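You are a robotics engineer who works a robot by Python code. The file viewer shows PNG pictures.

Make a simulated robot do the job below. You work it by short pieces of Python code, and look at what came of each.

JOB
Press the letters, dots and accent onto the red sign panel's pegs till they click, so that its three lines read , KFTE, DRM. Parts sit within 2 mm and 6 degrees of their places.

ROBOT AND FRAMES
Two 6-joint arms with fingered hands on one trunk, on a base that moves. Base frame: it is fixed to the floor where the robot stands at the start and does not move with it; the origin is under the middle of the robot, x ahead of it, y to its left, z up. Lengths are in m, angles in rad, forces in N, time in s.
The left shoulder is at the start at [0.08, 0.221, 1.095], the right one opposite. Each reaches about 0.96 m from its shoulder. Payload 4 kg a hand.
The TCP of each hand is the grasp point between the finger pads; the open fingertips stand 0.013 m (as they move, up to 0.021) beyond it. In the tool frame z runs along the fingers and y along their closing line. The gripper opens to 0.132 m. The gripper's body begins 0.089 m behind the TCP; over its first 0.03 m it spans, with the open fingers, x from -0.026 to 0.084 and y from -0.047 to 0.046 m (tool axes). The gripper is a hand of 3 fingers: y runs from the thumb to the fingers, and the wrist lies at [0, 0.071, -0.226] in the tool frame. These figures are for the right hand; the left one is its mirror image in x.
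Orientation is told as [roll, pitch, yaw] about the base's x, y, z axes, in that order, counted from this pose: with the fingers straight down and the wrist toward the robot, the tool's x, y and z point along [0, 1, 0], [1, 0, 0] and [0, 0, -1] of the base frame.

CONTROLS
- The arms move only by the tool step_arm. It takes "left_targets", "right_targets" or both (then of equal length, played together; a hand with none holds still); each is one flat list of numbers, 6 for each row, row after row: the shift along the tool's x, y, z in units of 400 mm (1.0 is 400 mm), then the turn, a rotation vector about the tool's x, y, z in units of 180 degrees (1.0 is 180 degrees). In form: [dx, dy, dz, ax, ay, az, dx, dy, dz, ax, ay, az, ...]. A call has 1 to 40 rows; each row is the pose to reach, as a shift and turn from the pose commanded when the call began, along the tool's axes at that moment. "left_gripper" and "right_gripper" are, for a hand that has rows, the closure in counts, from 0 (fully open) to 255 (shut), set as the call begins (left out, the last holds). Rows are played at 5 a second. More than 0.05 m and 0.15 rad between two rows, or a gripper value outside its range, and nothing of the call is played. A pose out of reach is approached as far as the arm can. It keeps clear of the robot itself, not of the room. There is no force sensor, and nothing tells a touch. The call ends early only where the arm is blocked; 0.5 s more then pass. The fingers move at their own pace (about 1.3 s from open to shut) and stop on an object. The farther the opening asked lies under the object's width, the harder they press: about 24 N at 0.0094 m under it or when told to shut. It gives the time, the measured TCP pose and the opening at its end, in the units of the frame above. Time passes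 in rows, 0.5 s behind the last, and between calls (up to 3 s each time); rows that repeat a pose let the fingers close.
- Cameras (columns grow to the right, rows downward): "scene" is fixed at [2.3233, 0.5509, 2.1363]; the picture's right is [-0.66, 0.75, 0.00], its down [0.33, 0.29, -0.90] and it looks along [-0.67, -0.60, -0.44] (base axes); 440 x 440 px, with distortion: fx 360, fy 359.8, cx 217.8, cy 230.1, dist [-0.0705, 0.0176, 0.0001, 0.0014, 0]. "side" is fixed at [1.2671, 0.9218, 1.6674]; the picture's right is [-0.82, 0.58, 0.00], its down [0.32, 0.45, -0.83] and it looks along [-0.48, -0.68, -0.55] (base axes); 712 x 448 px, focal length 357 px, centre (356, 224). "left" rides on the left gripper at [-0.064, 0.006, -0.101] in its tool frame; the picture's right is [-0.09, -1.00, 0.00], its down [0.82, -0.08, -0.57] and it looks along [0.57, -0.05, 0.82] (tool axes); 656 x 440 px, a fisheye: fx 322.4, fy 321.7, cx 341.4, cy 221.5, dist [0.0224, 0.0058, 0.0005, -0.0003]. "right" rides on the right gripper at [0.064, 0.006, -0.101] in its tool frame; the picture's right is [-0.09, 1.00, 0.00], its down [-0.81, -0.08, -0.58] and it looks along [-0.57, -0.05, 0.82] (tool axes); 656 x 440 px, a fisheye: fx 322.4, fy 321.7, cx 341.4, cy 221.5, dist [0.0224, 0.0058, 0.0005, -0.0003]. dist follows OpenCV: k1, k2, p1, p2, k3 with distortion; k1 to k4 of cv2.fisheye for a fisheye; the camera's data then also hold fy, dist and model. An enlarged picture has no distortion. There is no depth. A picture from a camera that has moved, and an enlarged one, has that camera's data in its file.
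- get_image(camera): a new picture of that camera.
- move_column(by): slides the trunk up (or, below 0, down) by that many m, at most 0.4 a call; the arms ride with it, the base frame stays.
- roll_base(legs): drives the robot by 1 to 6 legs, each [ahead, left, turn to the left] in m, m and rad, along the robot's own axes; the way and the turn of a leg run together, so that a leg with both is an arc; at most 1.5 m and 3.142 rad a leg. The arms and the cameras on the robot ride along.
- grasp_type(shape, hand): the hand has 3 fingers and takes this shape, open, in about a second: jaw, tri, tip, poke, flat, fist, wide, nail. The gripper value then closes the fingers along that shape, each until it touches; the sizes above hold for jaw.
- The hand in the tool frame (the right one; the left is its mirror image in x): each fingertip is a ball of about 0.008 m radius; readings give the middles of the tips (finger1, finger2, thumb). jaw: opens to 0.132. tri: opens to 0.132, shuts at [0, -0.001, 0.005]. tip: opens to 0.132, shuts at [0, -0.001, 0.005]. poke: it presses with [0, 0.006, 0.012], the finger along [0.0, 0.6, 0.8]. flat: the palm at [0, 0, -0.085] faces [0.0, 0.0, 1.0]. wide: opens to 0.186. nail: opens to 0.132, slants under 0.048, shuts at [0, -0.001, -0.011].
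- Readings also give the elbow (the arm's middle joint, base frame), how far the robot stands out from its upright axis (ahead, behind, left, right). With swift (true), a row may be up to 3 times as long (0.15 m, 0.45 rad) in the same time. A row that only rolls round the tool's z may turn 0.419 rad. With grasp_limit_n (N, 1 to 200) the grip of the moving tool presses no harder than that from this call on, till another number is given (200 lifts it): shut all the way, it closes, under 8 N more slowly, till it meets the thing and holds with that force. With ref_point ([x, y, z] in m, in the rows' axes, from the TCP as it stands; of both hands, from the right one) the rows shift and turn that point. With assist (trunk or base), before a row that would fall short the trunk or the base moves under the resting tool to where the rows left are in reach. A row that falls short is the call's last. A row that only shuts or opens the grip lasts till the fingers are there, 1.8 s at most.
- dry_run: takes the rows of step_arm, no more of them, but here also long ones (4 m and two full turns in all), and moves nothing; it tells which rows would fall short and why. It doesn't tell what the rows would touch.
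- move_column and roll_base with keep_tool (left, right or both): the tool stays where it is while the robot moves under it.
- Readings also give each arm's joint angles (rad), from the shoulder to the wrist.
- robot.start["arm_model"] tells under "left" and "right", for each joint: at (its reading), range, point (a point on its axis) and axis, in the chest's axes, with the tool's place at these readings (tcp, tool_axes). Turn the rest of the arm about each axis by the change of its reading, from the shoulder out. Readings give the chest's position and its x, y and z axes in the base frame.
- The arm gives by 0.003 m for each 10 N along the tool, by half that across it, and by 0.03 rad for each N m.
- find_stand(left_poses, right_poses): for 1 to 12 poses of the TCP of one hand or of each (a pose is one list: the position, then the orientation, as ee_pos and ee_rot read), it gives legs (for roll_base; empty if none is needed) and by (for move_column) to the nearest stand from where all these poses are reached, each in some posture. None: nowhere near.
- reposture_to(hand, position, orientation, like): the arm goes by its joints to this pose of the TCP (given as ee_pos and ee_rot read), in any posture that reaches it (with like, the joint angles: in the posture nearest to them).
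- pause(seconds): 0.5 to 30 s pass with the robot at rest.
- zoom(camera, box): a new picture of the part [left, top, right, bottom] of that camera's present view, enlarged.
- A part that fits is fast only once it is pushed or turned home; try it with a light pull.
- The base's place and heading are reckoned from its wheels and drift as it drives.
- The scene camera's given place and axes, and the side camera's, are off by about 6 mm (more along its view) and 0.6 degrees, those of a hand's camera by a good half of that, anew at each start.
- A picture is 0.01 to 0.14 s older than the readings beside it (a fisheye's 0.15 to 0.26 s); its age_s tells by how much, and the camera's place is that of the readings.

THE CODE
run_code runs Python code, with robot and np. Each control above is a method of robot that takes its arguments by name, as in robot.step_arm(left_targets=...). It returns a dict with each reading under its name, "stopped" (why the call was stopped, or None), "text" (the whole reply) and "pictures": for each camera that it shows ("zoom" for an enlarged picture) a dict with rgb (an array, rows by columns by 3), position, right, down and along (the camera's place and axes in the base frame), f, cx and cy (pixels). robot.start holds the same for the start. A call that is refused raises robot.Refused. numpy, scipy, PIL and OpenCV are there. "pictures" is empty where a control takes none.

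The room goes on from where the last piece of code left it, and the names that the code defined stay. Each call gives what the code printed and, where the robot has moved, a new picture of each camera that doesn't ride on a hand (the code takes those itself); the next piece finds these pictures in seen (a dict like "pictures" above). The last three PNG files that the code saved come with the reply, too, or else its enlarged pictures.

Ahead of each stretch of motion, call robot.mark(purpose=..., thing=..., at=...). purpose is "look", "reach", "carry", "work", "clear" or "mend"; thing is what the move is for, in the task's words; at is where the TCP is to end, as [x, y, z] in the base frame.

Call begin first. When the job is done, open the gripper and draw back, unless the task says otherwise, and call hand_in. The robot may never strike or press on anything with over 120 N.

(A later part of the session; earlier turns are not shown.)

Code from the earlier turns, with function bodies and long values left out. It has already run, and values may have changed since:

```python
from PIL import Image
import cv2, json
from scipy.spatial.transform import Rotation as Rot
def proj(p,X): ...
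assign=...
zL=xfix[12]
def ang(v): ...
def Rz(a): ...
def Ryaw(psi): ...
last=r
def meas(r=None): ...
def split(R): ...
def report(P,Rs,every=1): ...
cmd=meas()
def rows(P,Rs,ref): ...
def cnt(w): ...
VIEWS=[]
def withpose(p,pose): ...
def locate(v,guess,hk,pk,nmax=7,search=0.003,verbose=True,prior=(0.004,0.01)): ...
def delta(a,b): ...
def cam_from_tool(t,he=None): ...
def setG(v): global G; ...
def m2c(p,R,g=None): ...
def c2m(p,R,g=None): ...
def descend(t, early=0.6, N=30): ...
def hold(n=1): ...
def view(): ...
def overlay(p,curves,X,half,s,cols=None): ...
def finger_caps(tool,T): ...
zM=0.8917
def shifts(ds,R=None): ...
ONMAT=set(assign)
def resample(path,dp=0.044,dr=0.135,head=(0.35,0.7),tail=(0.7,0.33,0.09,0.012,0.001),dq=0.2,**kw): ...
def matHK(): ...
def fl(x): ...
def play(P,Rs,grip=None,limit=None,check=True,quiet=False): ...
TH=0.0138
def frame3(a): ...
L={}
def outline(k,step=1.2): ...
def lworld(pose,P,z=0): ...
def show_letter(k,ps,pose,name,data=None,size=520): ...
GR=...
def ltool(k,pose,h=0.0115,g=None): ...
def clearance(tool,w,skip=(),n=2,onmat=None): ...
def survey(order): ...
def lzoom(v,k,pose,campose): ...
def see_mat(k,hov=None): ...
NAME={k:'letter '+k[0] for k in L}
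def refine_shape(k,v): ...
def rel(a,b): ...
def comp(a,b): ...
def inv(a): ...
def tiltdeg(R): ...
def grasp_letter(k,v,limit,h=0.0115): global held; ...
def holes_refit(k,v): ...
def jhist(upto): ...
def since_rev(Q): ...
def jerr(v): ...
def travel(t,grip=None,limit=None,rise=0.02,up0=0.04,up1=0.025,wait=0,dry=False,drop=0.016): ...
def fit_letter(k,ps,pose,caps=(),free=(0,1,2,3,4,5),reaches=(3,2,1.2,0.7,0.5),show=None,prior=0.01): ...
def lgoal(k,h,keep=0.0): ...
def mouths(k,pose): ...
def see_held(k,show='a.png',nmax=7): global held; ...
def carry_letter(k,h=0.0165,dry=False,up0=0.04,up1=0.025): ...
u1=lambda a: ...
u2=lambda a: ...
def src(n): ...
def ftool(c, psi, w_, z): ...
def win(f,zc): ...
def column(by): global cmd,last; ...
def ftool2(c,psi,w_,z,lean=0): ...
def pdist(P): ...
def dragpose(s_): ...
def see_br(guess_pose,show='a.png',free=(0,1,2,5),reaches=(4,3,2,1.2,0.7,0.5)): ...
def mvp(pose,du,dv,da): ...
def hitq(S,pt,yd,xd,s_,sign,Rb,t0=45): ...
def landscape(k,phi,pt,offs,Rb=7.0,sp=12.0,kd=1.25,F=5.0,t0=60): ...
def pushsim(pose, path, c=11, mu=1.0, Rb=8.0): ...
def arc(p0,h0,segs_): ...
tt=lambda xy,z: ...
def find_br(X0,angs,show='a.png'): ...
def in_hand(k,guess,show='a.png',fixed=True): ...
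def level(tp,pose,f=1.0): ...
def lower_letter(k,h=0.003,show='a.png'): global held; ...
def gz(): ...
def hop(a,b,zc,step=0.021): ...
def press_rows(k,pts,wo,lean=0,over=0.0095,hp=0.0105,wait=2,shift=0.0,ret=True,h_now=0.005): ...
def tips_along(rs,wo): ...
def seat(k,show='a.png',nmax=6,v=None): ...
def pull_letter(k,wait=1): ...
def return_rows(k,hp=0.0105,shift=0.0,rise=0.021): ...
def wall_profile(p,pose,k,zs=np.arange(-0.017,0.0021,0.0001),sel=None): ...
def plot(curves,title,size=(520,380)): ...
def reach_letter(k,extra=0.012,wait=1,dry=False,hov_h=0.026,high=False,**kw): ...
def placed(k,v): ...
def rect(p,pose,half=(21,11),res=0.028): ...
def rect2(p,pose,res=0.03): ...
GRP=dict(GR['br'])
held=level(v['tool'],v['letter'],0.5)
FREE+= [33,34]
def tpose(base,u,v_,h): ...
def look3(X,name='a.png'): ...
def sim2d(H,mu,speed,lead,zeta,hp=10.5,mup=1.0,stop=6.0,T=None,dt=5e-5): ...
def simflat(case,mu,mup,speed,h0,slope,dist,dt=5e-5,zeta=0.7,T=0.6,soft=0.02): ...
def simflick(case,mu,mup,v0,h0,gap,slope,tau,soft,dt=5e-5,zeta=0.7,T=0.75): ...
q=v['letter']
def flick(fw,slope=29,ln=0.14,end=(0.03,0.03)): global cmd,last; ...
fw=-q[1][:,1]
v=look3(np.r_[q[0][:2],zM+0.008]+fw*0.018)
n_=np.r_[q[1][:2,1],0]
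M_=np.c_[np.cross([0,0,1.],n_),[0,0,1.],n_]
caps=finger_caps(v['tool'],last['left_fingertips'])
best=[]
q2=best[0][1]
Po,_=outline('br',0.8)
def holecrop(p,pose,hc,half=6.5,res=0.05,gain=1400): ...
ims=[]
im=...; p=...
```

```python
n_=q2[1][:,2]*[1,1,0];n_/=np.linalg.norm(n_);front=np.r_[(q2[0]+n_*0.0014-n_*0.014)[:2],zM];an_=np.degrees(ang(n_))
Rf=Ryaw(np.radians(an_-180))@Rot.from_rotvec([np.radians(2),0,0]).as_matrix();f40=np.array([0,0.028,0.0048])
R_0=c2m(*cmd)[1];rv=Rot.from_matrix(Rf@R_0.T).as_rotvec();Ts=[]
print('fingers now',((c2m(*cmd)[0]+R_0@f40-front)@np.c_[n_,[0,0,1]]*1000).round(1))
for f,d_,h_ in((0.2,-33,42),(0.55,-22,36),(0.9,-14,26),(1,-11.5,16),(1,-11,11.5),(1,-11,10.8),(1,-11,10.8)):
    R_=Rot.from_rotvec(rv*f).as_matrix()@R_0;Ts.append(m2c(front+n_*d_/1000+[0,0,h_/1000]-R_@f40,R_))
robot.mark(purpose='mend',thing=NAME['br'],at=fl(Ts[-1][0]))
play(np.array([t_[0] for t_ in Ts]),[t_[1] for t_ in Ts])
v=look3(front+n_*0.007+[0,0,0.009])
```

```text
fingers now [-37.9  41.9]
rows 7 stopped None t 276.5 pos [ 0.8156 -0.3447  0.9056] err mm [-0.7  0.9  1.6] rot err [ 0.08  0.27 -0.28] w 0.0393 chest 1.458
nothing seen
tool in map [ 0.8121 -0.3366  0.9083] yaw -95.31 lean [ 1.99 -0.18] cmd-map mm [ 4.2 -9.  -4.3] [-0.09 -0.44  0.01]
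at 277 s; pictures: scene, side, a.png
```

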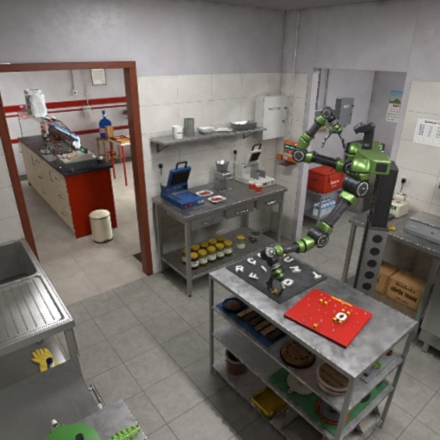

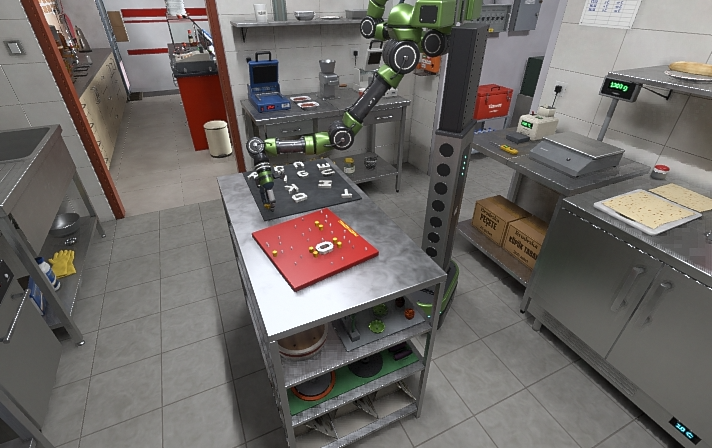

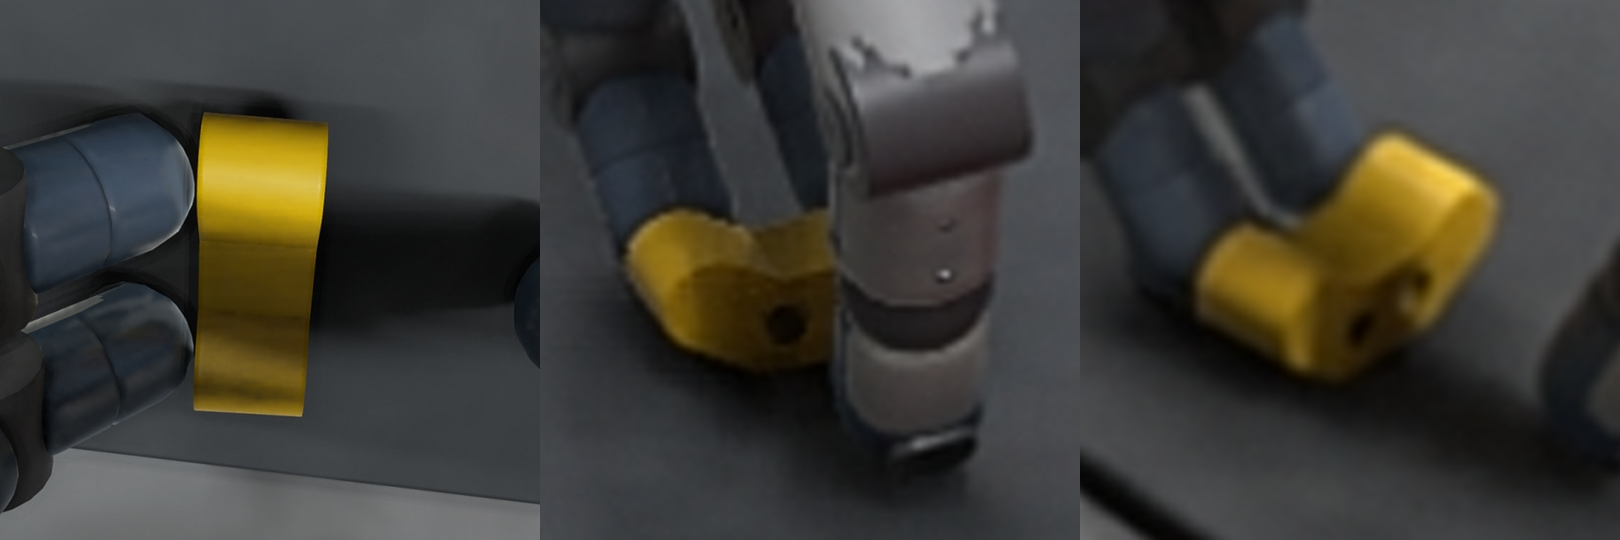

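```python
flick(n_,slope=29,ln=0.10,end=(0.008,0.025))
v=look3(front+n_*0.024+[0,0,0.012])
```

```text
None 278.0 [-2.7  0.2  2.6] [0.0484, -0.2044, 1.458]
tool in map [ 0.8117 -0.3258  0.9333] yaw -95.53 lean [ 1.75 -0.29] cmd-map mm [  5.3 -11.8  -4.3] [ 0.14 -0.34  0.24]
at 278 s; pictures: scene, side, a.png
```

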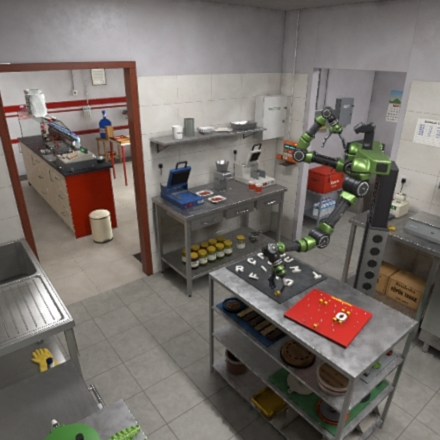

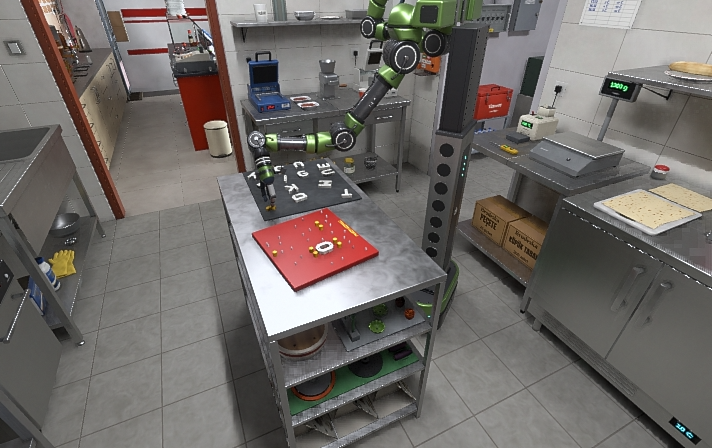

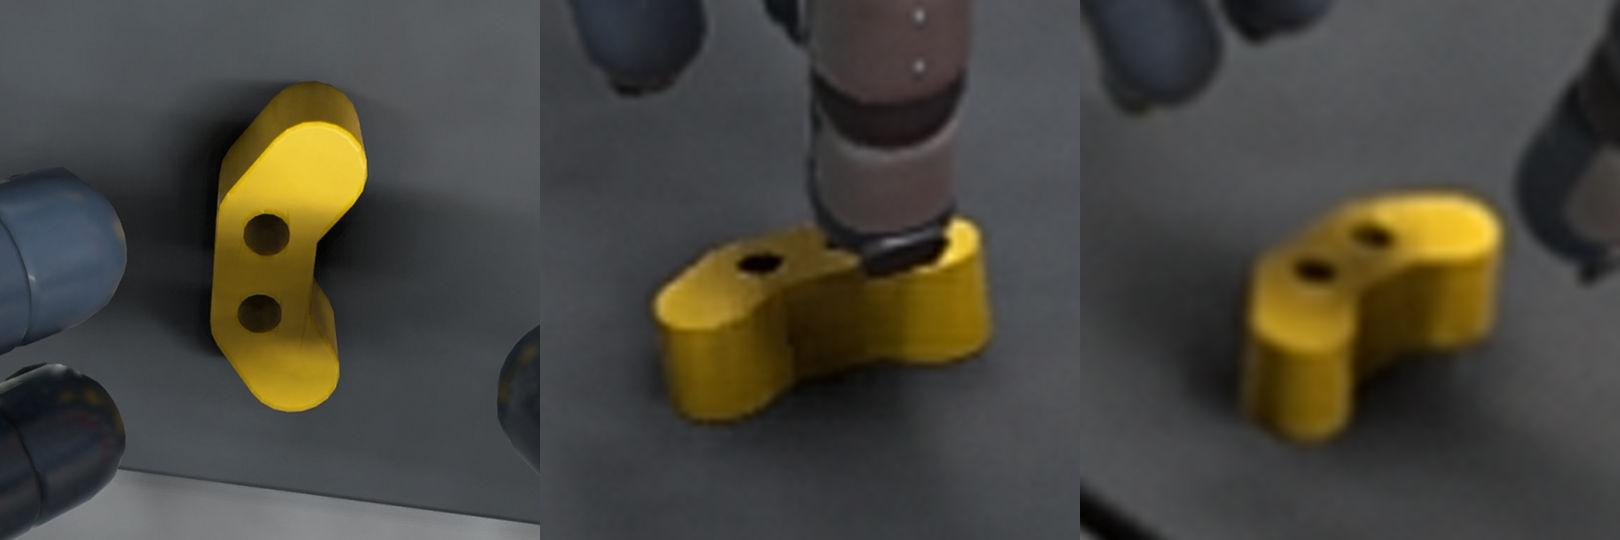

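```python
import inspect
print(GR['br'],GRP)
print({k:(v_ if k!='views' else '..') for k,v_ in L['br'].items() if k in('holes','goal','mat')}, L['br'].keys())
X0=np.array([0.815,-0.328,zL])
gs=[(X0+[dx,dy,0],Rz(np.radians(a))@np.eye(3)) for dx,dy in[(0,0)] for a in(0,)]
print(L['br']['mat'][1].round(2), np.degrees(ang(L['br']['mat'][1][:2,1])))
```

```text
{'phi': 197, 'c': array([ 6.6163, -1.7449]), 'w': np.float64(0.008575000000005368), 'ang': (-18, 18, -18), 'df': np.float64(0.0)} {'phi': 163, 'c': array([-6.587 , -1.6492]), 'w': np.float64(0.008675000000005362), 'ang': (-19, 16, 19), 'df': np.float64(-0.2)}
{'holes': array([[-5.5147, -2.9515],
       [ 5.4182, -3.035 ]]), 'mat': (array([ 0.7946, -0.439 ,  0.9055]), array([[-0.8833,  0.4688,  0.    ],
       [-0.4688, -0.8833,  0.    ],
       [ 0.    ,  0.    ,  1.    ]])), 'goal': (array([ 0.9372, -0.0818,  0.9182]), array([[-0.0139,  0.9999,  0.    ],
       [-0.9999, -0.0139,  0.    ],
       [ 0.    ,  0.    ,  1.    ]]))} dict_keys(['nodes', 'n0', 'ed', 'r', 'holes', 'mat', 'goal', 'views'])
[[-0.88  0.47  0.  ]
 [-0.47 -0.88  0.  ]
 [ 0.    0.    1.  ]] -62.040517125116935
at 278 s; pictures: none, as the robot has not moved
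```

```python
X0=np.array([0.815,-0.328,zL])
v=find_br(X0,[(X0+[dx,dy,0],frame3(np.radians(a))) for dx,dy in[(0,0),(0.002,0),(-0.002,0),(0,0.002),(0,-0.002)] for a in(75,85,95)],show='cmp.png')
```

```text
tool in map [ 0.8117 -0.3258  0.9333] yaw -95.53 lean [ 1.74 -0.33] cmd-map mm [  5.3 -11.8  -4.3] [ 0.16 -0.31  0.24]
6 [ 0.8129 -0.3273  0.9055] 84.9 {'n': [(63, 56), (58, 28), (68, 56)], 'res': [0.04, 0.26, 0.17], 'grow': [-0.04, -0.03, 0.06, 0.04, 0.05, 0.05]}
at 278 s; pictures: cmp.png
```

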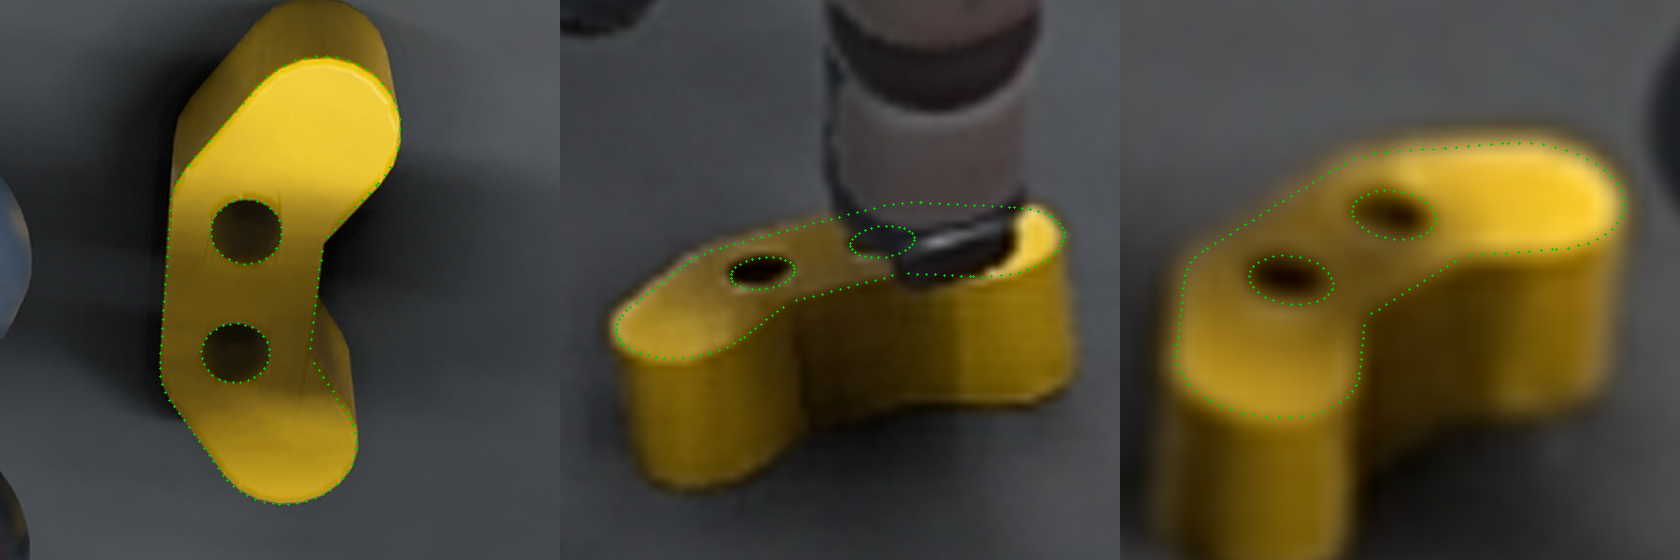

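```python
k='br';L[k]['mat']=v['letter'];ONMAT.add(k)
want=ltool(k,v['letter'],0.0096);t=m2c(*want)
print(want[0],np.degrees(split(want[1])[0]),clearance(want,0.021,[k],3), t[0]-cmd[0])
rs=resample(descend(t,early=0.42),dp=0.011,dr=0.11,head=(0.5,),tail=(0.5,0.1))
report(*rs,1)
print(((rs[0]-t[0])*1000).round(1))
print(matHK())
```

```text
[ 0.8193 -0.3297  0.9058] -78.08999860916053 [(99.8, 'D', 'f1'), (127.9, 'K', 'f1'), (134.8, 'F', 'f1')] [ 0.0076 -0.0039 -0.0275]
0 [ 0.8181 -0.3381  0.9263] yaw -93 lean 2 [ 0.7179  0.5777  1.0547 -0.706  -1.8524 -1.3281]
1 [ 0.8204 -0.3393  0.9237] yaw -88 lean 1 [ 0.7256  0.6081  0.9974 -0.675  -1.8827 -1.2392]
2 [ 0.8227 -0.3405  0.9212] yaw -82 lean 1 [ 0.734   0.6388  0.9395 -0.6388 -1.9093 -1.149 ]
3 [ 0.8247 -0.3415  0.9163] yaw -78 lean 0 [ 0.7415  0.6664  0.8782 -0.6024 -1.9201 -1.0657]
4 [ 0.8247 -0.3415  0.907 ] yaw -78 lean 0 [ 0.7415  0.6725  0.8401 -0.5961 -1.8937 -1.0466]
5 [ 0.8247 -0.3415  0.9024] yaw -78 lean 0 [ 0.7415  0.6762  0.8199 -0.5931 -1.88   -1.0369]
6 [ 0.8247 -0.3415  0.9015] yaw -78 lean 0 [ 0.7415  0.677   0.8157 -0.5925 -1.8772 -1.0349]
[[-6.6  3.3 24.8]
 [-4.3  2.2 22.2]
 [-1.9  1.  19.8]
 [ 0.   0.  14.8]
 [ 0.   0.   5.6]
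 [ 0.   0.   0.9]
 [ 0.   0.   0. ]]
[('F', 0), ('F', 1), ('D', 0), ('D', 1), ('T', 0), ('T', 1), ('U1', 0), ('U1', 1), ('I', 0), ('I', 1), ('br', 0), ('br', 1), ('C', 0), ('C', 1), ('U2', 0), ('U2', 1), ('E', 0), ('E', 1), ('M', 0), ('M', 1), ('G', 0), ('G', 1), ('R', 0), ('R', 1), ('K', 0), ('K', 1)]
at 278 s; pictures: none, as the robot has not moved
```

```python
def after_grasp(k,v,want,r):
    global held
    ONMAT.discard(k)
    w=view();guess=cam_from_tool(c2m(*cmd));w['lz']=lzoom(w,k,v['letter'],guess)
    if len(ONMAT)>=1: locate(w,guess,matHK(),FREE,nmax=5,search=0.003,verbose=False,prior=(0.002,0.003))
    else: w['pose']=guess;w['ob']=[]
    setG(w);tp=w['tool'];caps=finger_caps(tp,r['left_fingertips']);ps=[withpose(w['lz'],w['pose'])]
    pose,info=fit_letter(k,ps,v['letter'],caps,show='b.png',reaches=(3,2.5,1.5,1,0.6,0.5));held=rel(tp,pose);d=delta(pose,v['letter'])
    print('off wanted',((tp[0]-want[0])*1000).round(1),len(w['ob']),'tips',r['left_fingertips']);print('letter moved',(d[0]*1000).round(2),np.degrees(d[1]).round(1),info)
    print('ball centres over its bottom',((np.array(r['left_fingertips'])-held[0])@held[1][:,2]*1000+TH*1000).round(1),'width',r['left_gripper_width'])
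    w['letter']=pose;return w
robot.mark(purpose='mend',thing=NAME['br'],at=fl(t[0]))
play(*rs,grip=cnt(0.022),limit=3)
r=play(*hold(1),grip=255,limit=3)
w=after_grasp('br',v,want,r)
```

```text
rows 7 stopped None t 279.7 pos [ 0.8234 -0.3406  0.9044] err mm [-1.3  0.9  2.9] rot err [-0.08  0.21  0.1 ] w 0.0232 chest 1.458
rows 1 stopped None t 281.1 pos [ 0.8224 -0.3404  0.9045] err mm [-2.3  1.1  3. ] rot err [-0.08  0.21  0.1 ] w 0.0058 chest 1.458
tool in map [ 0.82   -0.331   0.9056] yaw -78.03 lean [ 0.04 -0.06] cmd-map mm [  4.6 -10.5  -4.1] [ 0.12 -0.25  0.18]
off wanted [ 0.7 -1.3 -0.2] 7 tips [[-0.0115, 0.0118, 0.006], [0.0124, 0.0122, 0.0053], [-0.0001, -0.0114, 0.0041]]
letter moved [-0.03 -1.81 -0.55] [ 2.9  0.8 -3. ] {'n': [(64, 56)], 'res': [0.04], 'grow': [0.03, -0.04]}
ball centres over its bottom [ 9.2 10.  10. ] width 0.0058
at 281 s; pictures: scene, side, b.png
```

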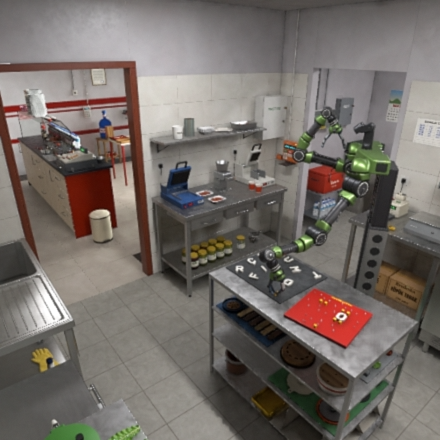

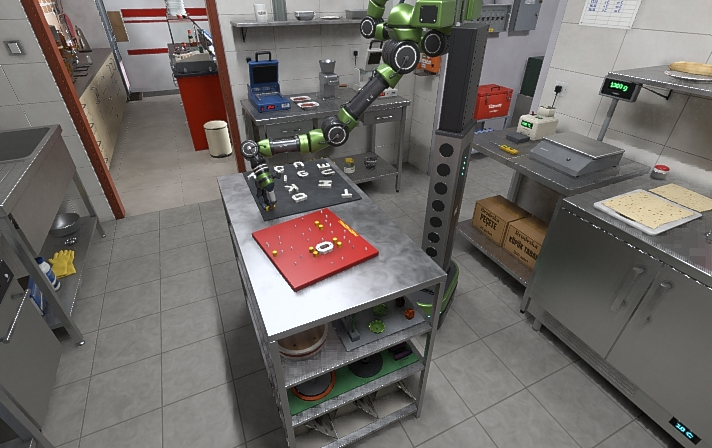

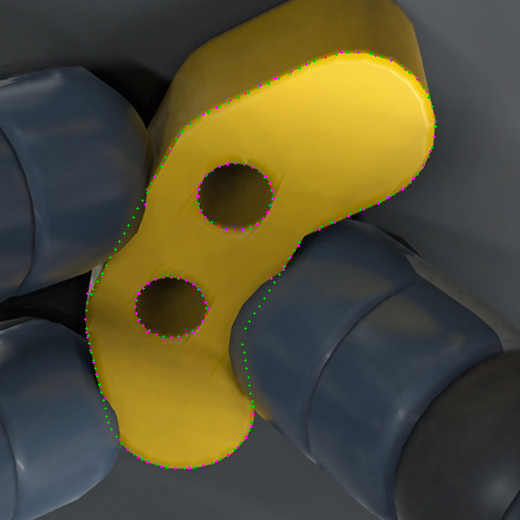

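```python
print(assign['br'],FREE, np.degrees(split(lgoal('br',0.0165)[1])[0]),np.degrees(split(lgoal('br',0.0165)[1])[1]))
rs=carry_letter('br',dry=True)
print(len(rs[0]))
print(clearance(lgoal('br',0.0),0.02,['br'],3))
```

```text
(34, 33) [0, 1, 2, 3, 6, 7, 8, 9, 10, 11, 12, 13, 14, 16, 19, 20, 21, 22, 26, 27, 28, 29, 31, 32, 33, 34] -160.75787836357983 [-1.1806  2.711   0.    ]
0 [ 0.8247 -0.3415  0.9103] yaw -78 lean 0 [ 0.7417  0.6685  0.8569 -0.5986 -1.9041 -1.0544]
2 [ 0.8282 -0.3342  0.9378] yaw -80 lean 4 [ 0.75    0.5915  1.0753 -0.6359 -1.9347 -1.1427]
4 [ 0.8497 -0.2898  0.9534] yaw -95 lean 0 [ 0.8264  0.6108  1.084  -0.6979 -1.8109 -1.4806]
6 [ 0.8721 -0.2434  0.96  ] yaw -110 lean 1 [ 0.914   0.5881  1.1436 -0.6816 -1.62   -1.7848]
8 [ 0.8942 -0.1977  0.9627] yaw -126 lean 2 [ 1.0103  0.5819  1.1646 -0.5931 -1.4207 -2.0858]
10 [ 0.9158 -0.1529  0.9623] yaw -141 lean 2 [ 1.1122  0.6009  1.1336 -0.4375 -1.2335 -2.409 ]
12 [ 0.9345 -0.1144  0.9578] yaw -155 lean 3 [ 1.2019  0.6452  1.0459 -0.251  -1.0875 -2.7245]
14 [ 0.9424 -0.098   0.9473] yaw -161 lean 3 [ 1.2397  0.6757  0.9623 -0.1596 -1.0093 -2.8689]
16 [ 0.9424 -0.098   0.9349] yaw -161 lean 3 [ 1.2397  0.6786  0.9211 -0.1636 -0.9715 -2.8616]
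18 [ 0.9424 -0.098   0.9324] yaw -161 lean 3 [ 1.2397  0.6795  0.9122 -0.1645 -0.9636 -2.86  ]
19 [ 0.9424 -0.098   0.9323] yaw -161 lean 3 [ 1.2397  0.6795  0.9119 -0.1645 -0.9634 -2.8599]
every row is in reach
left fingertips at the last pose, as now bent (base frame): [[0.925, -0.09, 0.929], [0.933, -0.113, 0.93], [0.952, -0.094, 0.93]]
20
[(18.2, ('p', 31), 'f1'), (20.2, ('p', 32), 'f1'), (53.4, ('D', 30), 'th')]
at 281 s; pictures: scene, side
```

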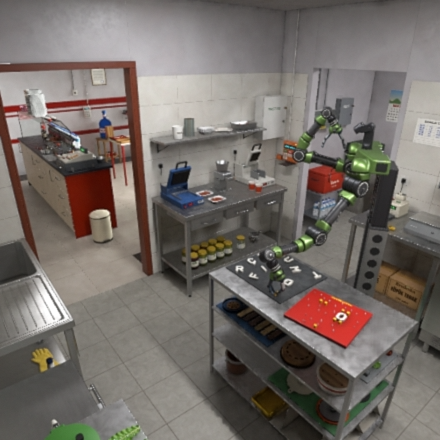

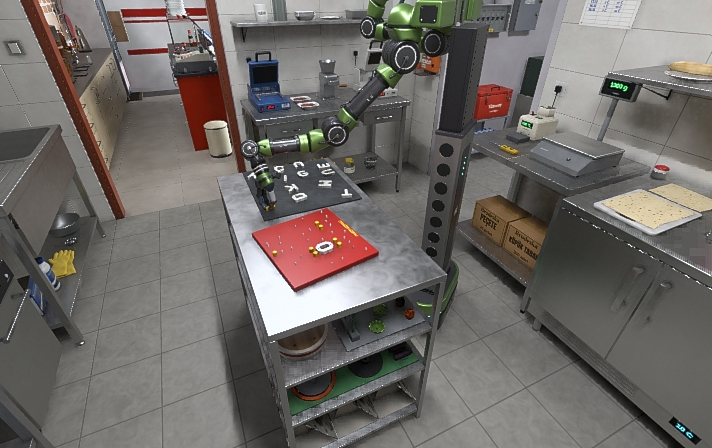

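```python
v=carry_letter('br');print(last['left_gripper_width'])
```

```text
rows 20 stopped None t 285.4 pos [ 0.9411 -0.0968  0.9354] err mm [-1.3  1.2  3.1] rot err [-0.05 -0.05  0.17] w 0.0053 chest 1.4568
tool in map [ 0.9366 -0.0888  0.9373] yaw -160.73 lean [-1.35  2.73] cmd-map mm [ 5.8 -9.1 -4.9] [ 0.16 -0.02 -0.03]
hand: mouths-pegs [[0.11, 0.08, 17.46], [0.1, -0.23, 17.73]] tilt [-1.4  1.8] {'n': [(60, 56)], 'res': [0.05], 'grow': [0.03, -0.04]}
all:  mouths-pegs [[0.04, 0.6, 18.31], [0.02, 0.29, 18.49]] tilt [-0.9  1.5] {'n': [(59, 56), (63, 56), (39, 28)], 'res': [0.05, 0.34, 0.35], 'grow': [-0.05, -0.02, -0.13, 0.07, -0.16, 0.02]}
refs 7 slid in hand [-0.37 -0.17 -0.18] static offset [ 6.1 -8.9 -3.3] tips [[-0.0122, 0.0109, 0.005], [0.0124, 0.0122, 0.0053], [-0.0001, -0.0114, 0.0041]]
0.0053
at 285 s; pictures: scene, side, a.png
```

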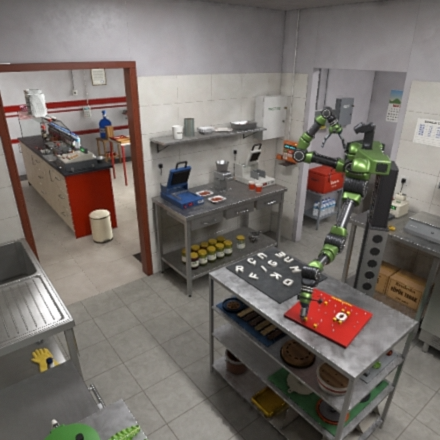

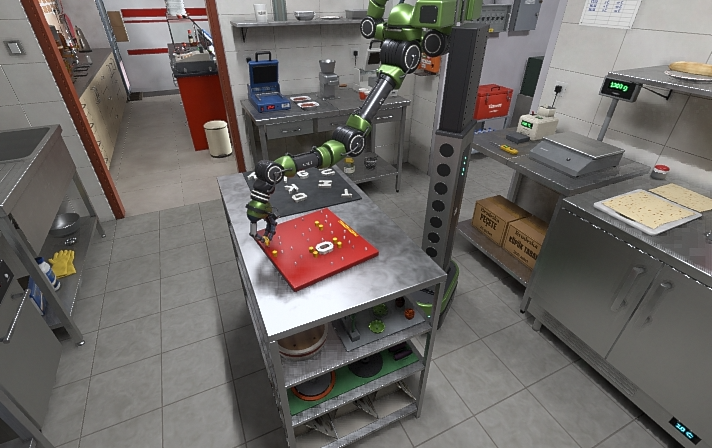

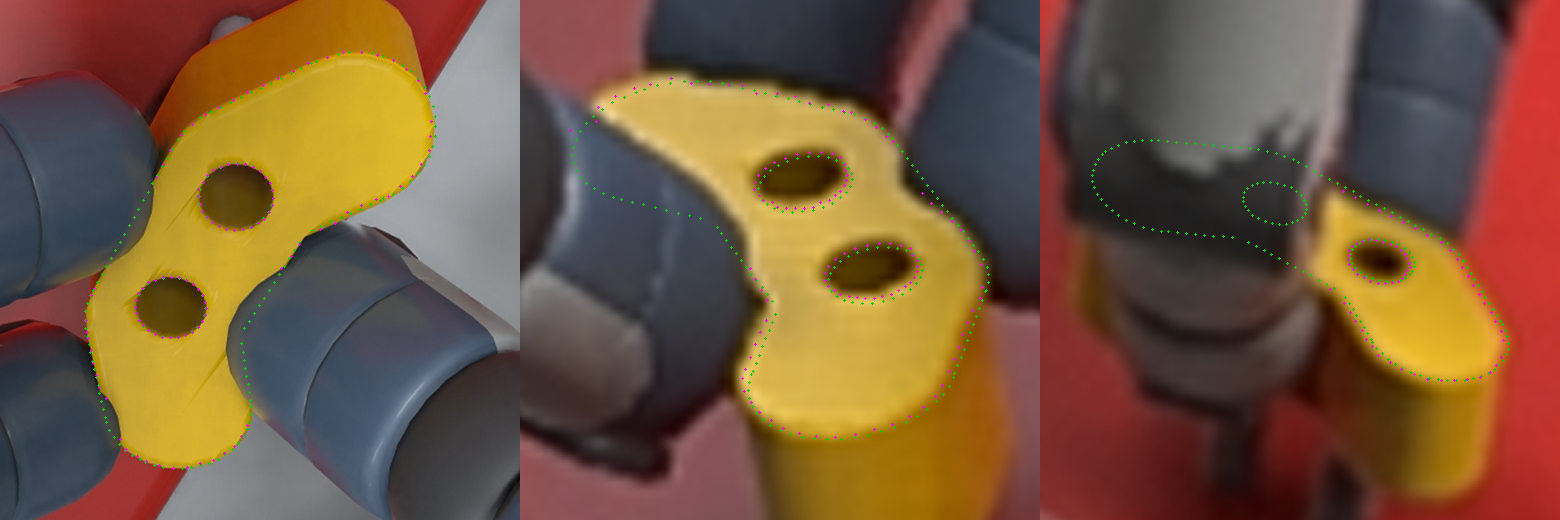

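```python
v=lower_letter('br',0.0016);print(last['left_gripper_width'],(meas()[0]-cmd[0])*1000)
```

```text
tool in map [ 0.9358 -0.09    0.9209] yaw -160.17 lean [-0.21  1.65] cmd-map mm [ 6.2 -8.6 -5.5] [-0.06 -0.4  -0.06]
hand: mouths-pegs [[-0.21, 0.37, 2.49], [-0.29, 0.08, 1.97]] tilt [2.8 0.2] {'n': [(60, 56)], 'res': [0.04], 'grow': [0.02, -0.03]}
all:  mouths-pegs [[-0.19, 0.34, 2.45], [-0.29, 0.05, 1.93]] tilt [2.8 0.2] {'n': [(59, 56), (60, 56), (38, 28)], 'res': [0.04, 0.26, 0.28], 'grow': [0.03, -0.03, -0.14, 0.0, -0.14, 0.0]}
refs 7 slid in hand [ 0.09 -0.26 -0.02] static offset [ 6.1 -8.9 -3.3] tips [[-0.0122, 0.0109, 0.005], [0.0124, 0.0122, 0.0053], [-0.0001, -0.0114, 0.0041]]
0.0054 [-3.0795  0.1452  3.8494]
at 287 s; pictures: scene, side, a.png
```

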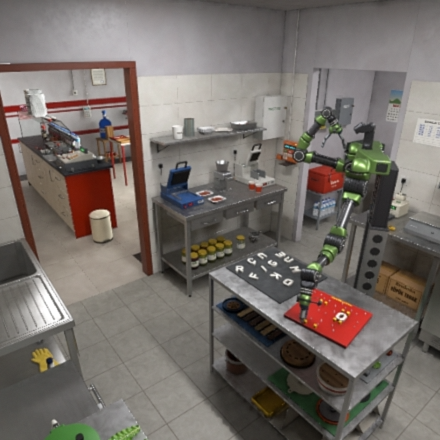

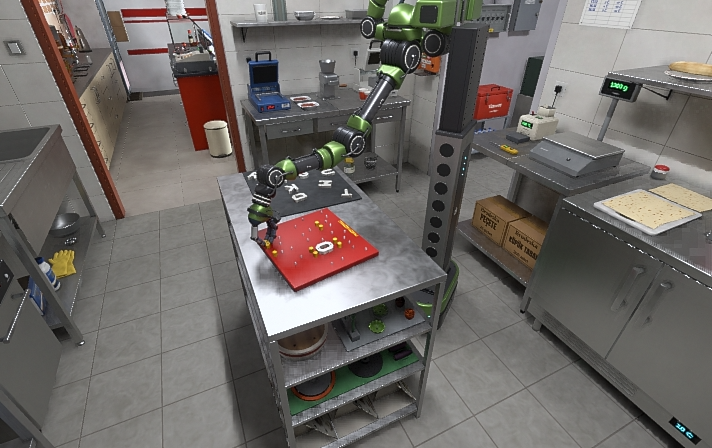

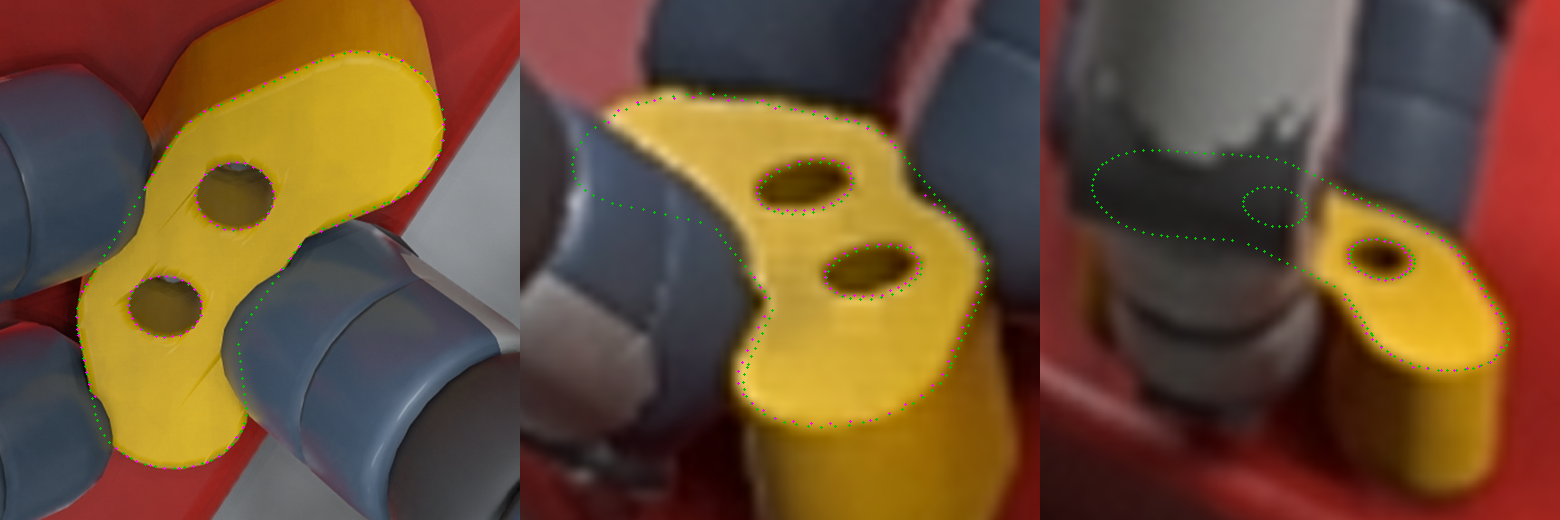

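```python
k='br';wo=GR[k]['w']+0.009
rs=press_rows(k,[(0,-3.0)],wo,lean=9,over=0.0105,hp=0.0105,wait=2,ret=False,h_now=0.002)
print(len(rs[0])); print(((rs[0]-cmd[0])*1000).round(1)); tips_along(rs,wo)
```

```text
12
[[  0.    0.    0.2]
 [  0.    0.    1. ]
 [  0.    0.   14. ]
 [ -3.3   0.6  19.3]
 [ -9.5   1.7  21.3]
 [-15.7   2.7  22.1]
 [-18.9   3.3  19.2]
 [-18.9   3.3  12.2]
 [-18.9   3.3   5.9]
 [-18.9   3.3   4.7]
 [-18.9   3.3   5.3]
 [-18.9   3.3  13.7]]
at 287 s; pictures: none, as the robot has not moved
```

```python
robot.mark(purpose='work',thing=NAME[k],at=fl(rs[0][9]))
P,Rs=rs
play(np.vstack([P[:7],P[6]+[0,0,-0.0003]]),Rs[:7]+[Rs[6]],grip=cnt(wo))
v=seat(k)
```

```text
rows 8 stopped None t 290.0 pos [ 0.9217 -0.0947  0.9368] err mm [-1.5  0.6  2.5] rot err [0.05 0.04 0.01] w 0.0153 chest 1.4568
tool in map [ 0.9167 -0.0864  0.9369] yaw -163.96 lean [-2.37  8.06] cmd-map mm [ 6.5 -9.  -2.5] [-0.18  0.19  0.1 ]
hand z  [[0.44, 0.59, 2.76], [0.52, 0.29, 2.4]] tilt [ 1.8 -2. ] [(40, 13)] [0.14]
fixed z [[-0.04, 0.16, 2.09], [0.04, -0.16, 2.09]] tilt [0. 0.] [(46, 24), (64, 23)] [0.45, 0.26]
all     [[0.36, -0.0, 1.7], [-0.08, -0.29, 1.59]] tilt [ 0.5 -0.9] [(46, 13), (45, 24), (64, 23)] [0.11, 0.39, 0.1]
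refs 12 tips [[-0.012, 0.0175, 0.0047], [0.0123, 0.0157, 0.0054], [-0.0002, -0.0182, 0.0048]]
at 290 s; pictures: scene, side, a.png
```

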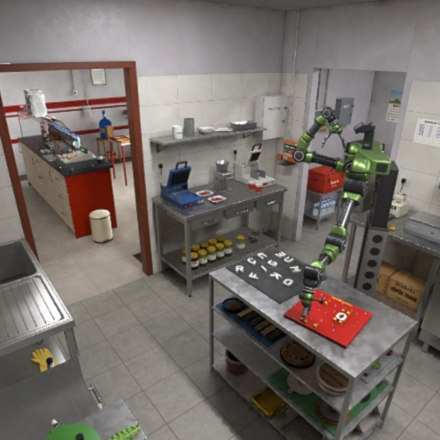

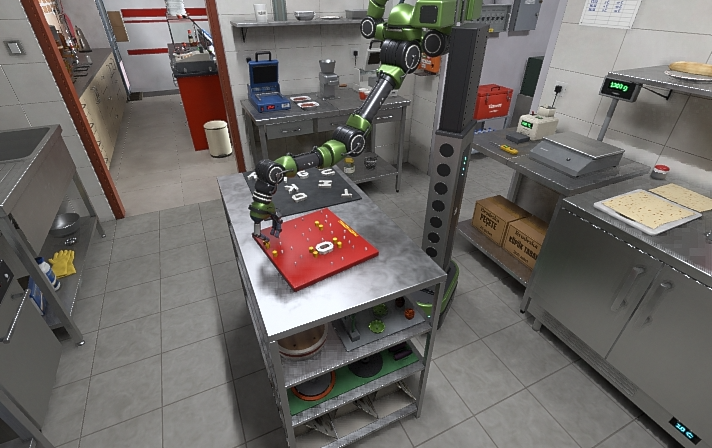

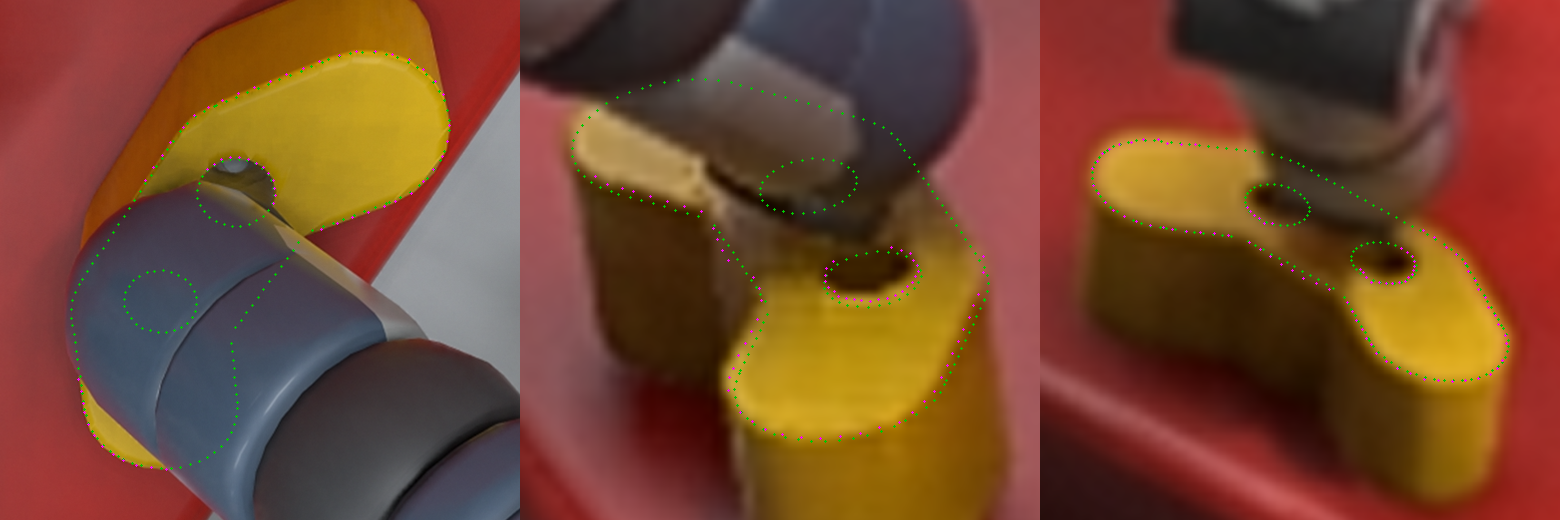

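```python
rs2=press_rows(k,[(0,-3.0)],wo,lean=9,over=0.011,hp=0.0105,wait=1,ret=True,h_now=0.0)
d=((rs2[0]-cmd[0])*1000).round(1);i0=int(np.argmin(d[:,2]))-2
print(d[i0:])
play(rs2[0][i0:],rs2[1][i0:])
v=pull_letter(k,wait=1);print(last['left_gripper_width'])
```

```text
[[ 18.7  -2.  -12.1]
 [ 18.7  -2.  -17.1]
 [ 18.7  -2.  -18.1]]
rows 3 stopped None t 290.8 pos [ 0.942  -0.097   0.9173] err mm [0.2 0.3 1.1] rot err [ 0.22 -0.12 -0.05] w 0.0166 chest 1.4568
rows 5 stopped None t 292.2 pos [ 0.9404 -0.0975  0.9234] err mm [-1.4 -0.2  2.7] rot err [ 0.25 -0.23 -0.05] w 0.0095 chest 1.4586
tool in map [ 0.9368 -0.0891  0.9229] yaw -163.84 lean [-0.08  0.24] cmd-map mm [ 5.  -8.2 -2.2] [-0.1  -0.06  0.14]
hand z  [[2.36, 0.52, 5.48], [2.42, 0.21, 5.16]] tilt [ 1.4 -9.7] [(67, 46)] [0.28]
fixed z [[-0.04, 0.16, -1.21], [0.04, -0.16, -1.21]] tilt [0. 0.] [(34, 17), (19, 0)] [0.4, 0.28]
all     [[0.29, -0.37, 4.3], [0.4, -0.69, 4.46]] tilt [-0.8  2.1] [(73, 56), (42, 12), (32, 17)] [0.06, 0.39, 0.2]
refs 7 tips [[-0.0124, 0.0119, 0.0055], [0.0117, 0.0131, 0.0052], [-0.0001, -0.0133, 0.0028]]
0.0095
at 292 s; pictures: scene, side, a.png
```

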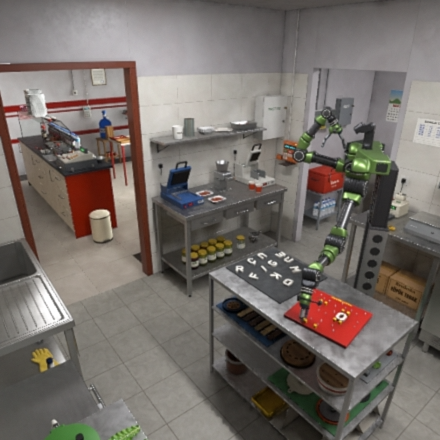

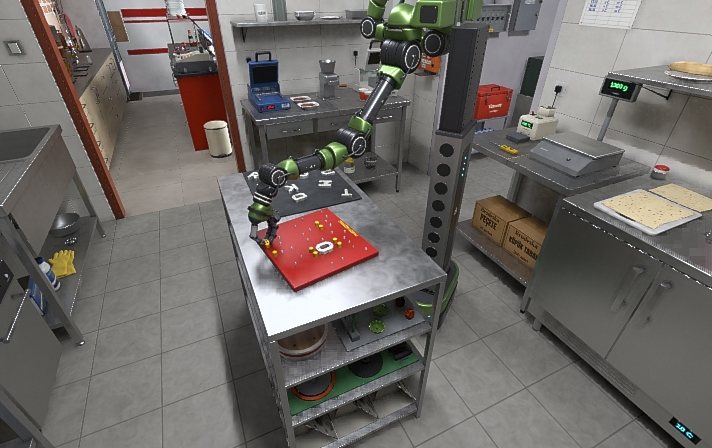

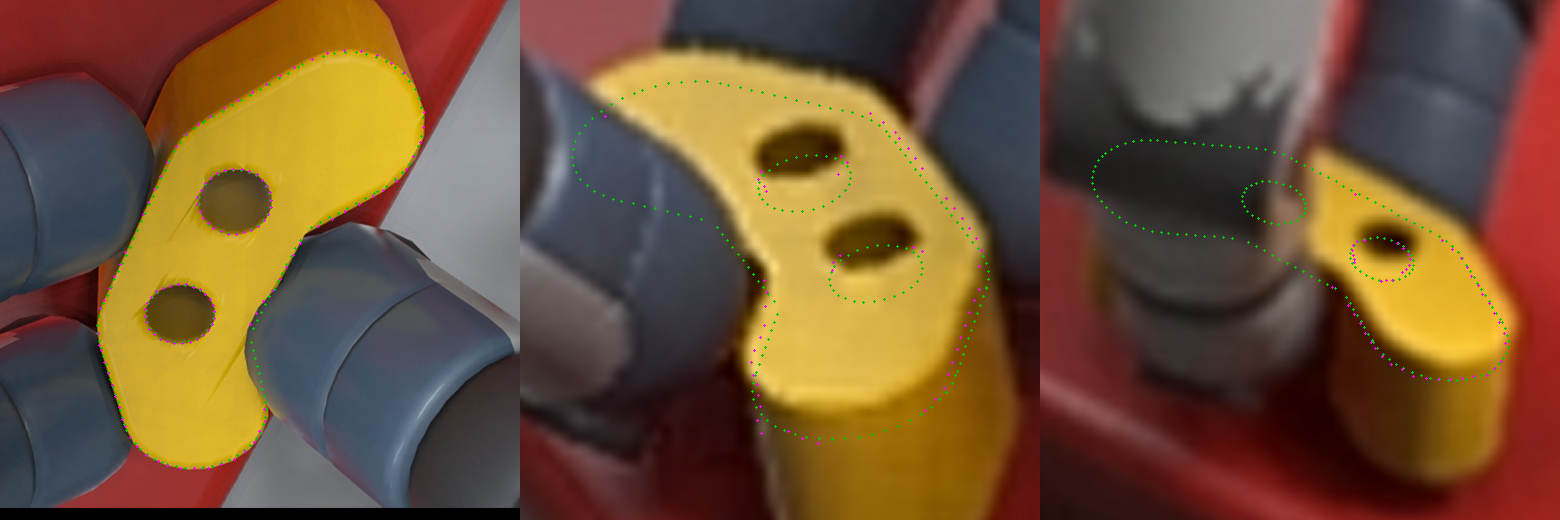

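```python
held=rel(v['tool'],v['letter'])
v=see_held(k,nmax=6)
print(last['left_gripper_width'],((np.array(last['left_fingertips'])-held[0])@held[1][:,2]*1000+TH*1000).round(1))
```

```text
tool in map [ 0.9368 -0.0891  0.9228] yaw -163.85 lean [-0.07  0.28] cmd-map mm [ 5.  -8.2 -2.1] [-0.11 -0.09  0.16]
hand: mouths-pegs [[0.17, 0.18, 5.08], [0.32, -0.14, 5.12]] tilt [-0.1  1.7] {'n': [(76, 56)], 'res': [0.03], 'grow': [0.02, -0.03]}
all:  mouths-pegs [[0.01, 0.87, 6.21], [0.14, 0.56, 6.12]] tilt [0.5 1.5] {'n': [(76, 56), (69, 56), (43, 28)], 'res': [0.04, 0.43, 0.35], 'grow': [-0.06, -0.01, -0.07, 0.16, -0.14, 0.02]}
refs 7 slid in hand [-1.08  0.14 -1.94] static offset [ 6.1 -8.9 -3.3] tips [[-0.0124, 0.0119, 0.0055], [0.0117, 0.0131, 0.0052], [-0.0001, -0.0133, 0.0028]]
0.0095 [6.5 7.1 9.8]
at 292 s; pictures: a.png
```

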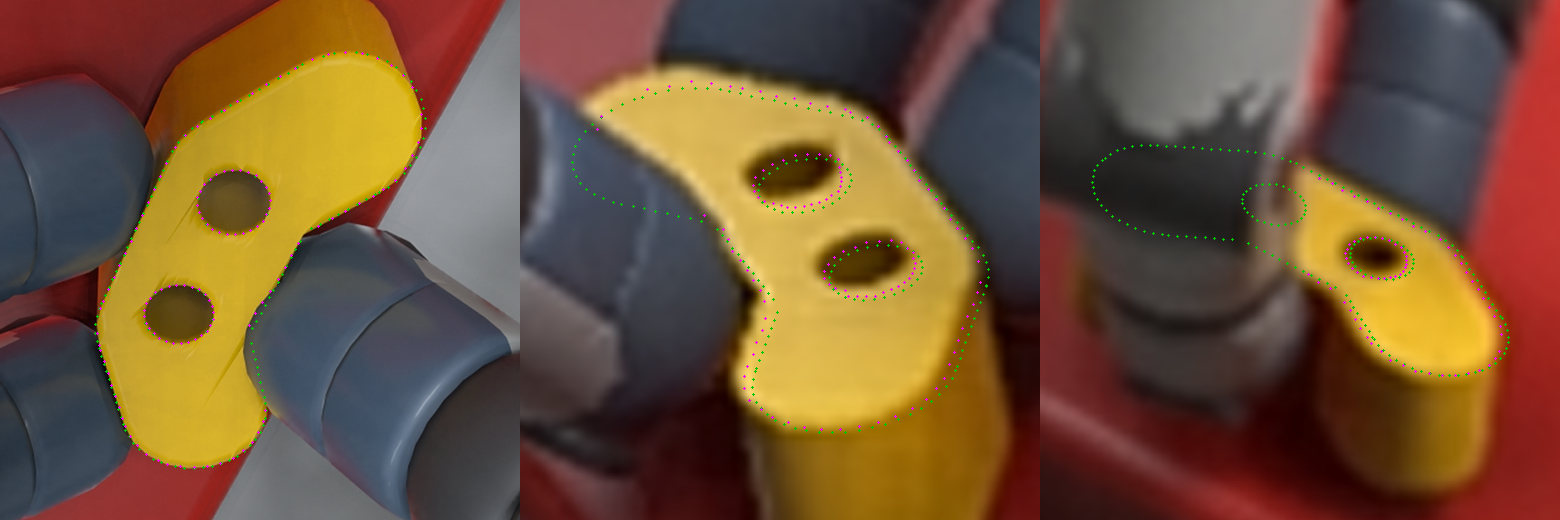

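```python
def press_parts(k,q,wo,lean=9,over=0.0105,hp=0.0105,wait=2,shift=0.0,h_now=0.005):
    a=press_rows(k,[q],wo,lean=lean,over=over,hp=hp,wait=wait,shift=shift,ret=False,h_now=h_now)
    b=press_rows(k,[q],wo,lean=lean,over=over,hp=hp,wait=wait,shift=shift,ret=True,h_now=h_now)
    n=len(a[0]);i=n-5
    return (b[0][:i],b[1][:i]),(b[0][i:n],b[1][i:n]),(b[0][n:],b[1][n:])
robot.mark(purpose='mend',thing=NAME[k],at=fl(cmd[0]-[0,0,0.006]))
play(*shifts([(0,0,-3),(0,0,-5.3),(0,0,-6.0)]))
print(last['left_fingertips'])
A,B,C=press_parts(k,(0,-3.0),wo,h_now=0.002)
for X in(A,B,C): print(((X[0]-cmd[0])*1000).round(1).tolist())
v=see_held(k,nmax=5)
```

```text
rows 3 stopped None t 293.5 pos [ 0.9398 -0.0966  0.9172] err mm [-2.   0.7  2.5] rot err [ 0.25 -0.23 -0.05] w 0.0094 chest 1.4586
[[-0.0124, 0.0119, 0.0055], [0.0117, 0.0131, 0.0052], [-0.0001, -0.0133, 0.0028]]
[[0.0, 0.0, 0.2], [0.0, 0.0, 1.0], [0.0, 0.0, 14.8], [-3.4, 0.4, 20.1], [-10.0, 1.2, 22.0], [-16.5, 2.0, 22.8], [-19.9, 2.4, 19.9]]
[[-19.9, 2.4, 12.9], [-19.9, 2.4, 6.6], [-19.9, 2.4, 5.4], [-19.9, 2.4, 6.0], [-19.9, 2.4, 14.4]]
[[-16.7, 2.1, 22.0], [-10.7, 1.6, 21.8], [-4.7, 1.1, 20.5], [-1.5, 0.8, 15.8], [-1.5, 0.8, 7.5], [-1.5, 0.8, 2.5], [-1.5, 0.8, 1.5]]
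tool in map [ 0.9355 -0.0888  0.9186] yaw -163.88 lean [-0.02  0.32] cmd-map mm [ 6.3 -8.6 -3.9] [-0.16 -0.13  0.18]
hand: mouths-pegs [[0.07, 0.66, 1.43], [0.06, 0.35, 1.33]] tilt [ 0.5 -0.5] {'n': [(75, 56)], 'res': [0.03], 'grow': [0.02, -0.03]}
all:  mouths-pegs [[-0.01, 0.95, 1.95], [-0.04, 0.65, 1.81]] tilt [ 0.7 -0.6] {'n': [(74, 56), (71, 56), (42, 28)], 'res': [0.04, 0.39, 0.32], 'grow': [-0.03, -0.02, -0.02, 0.06, -0.06, 0.02]}
refs 7 slid in hand [ 0.58 -0.62 -0.  ] static offset [ 6.1 -8.9 -3.3] tips [[-0.0124, 0.0119, 0.0055], [0.0117, 0.0131, 0.0052], [-0.0001, -0.0133, 0.0028]]
at 294 s; pictures: scene, side, a.png
```

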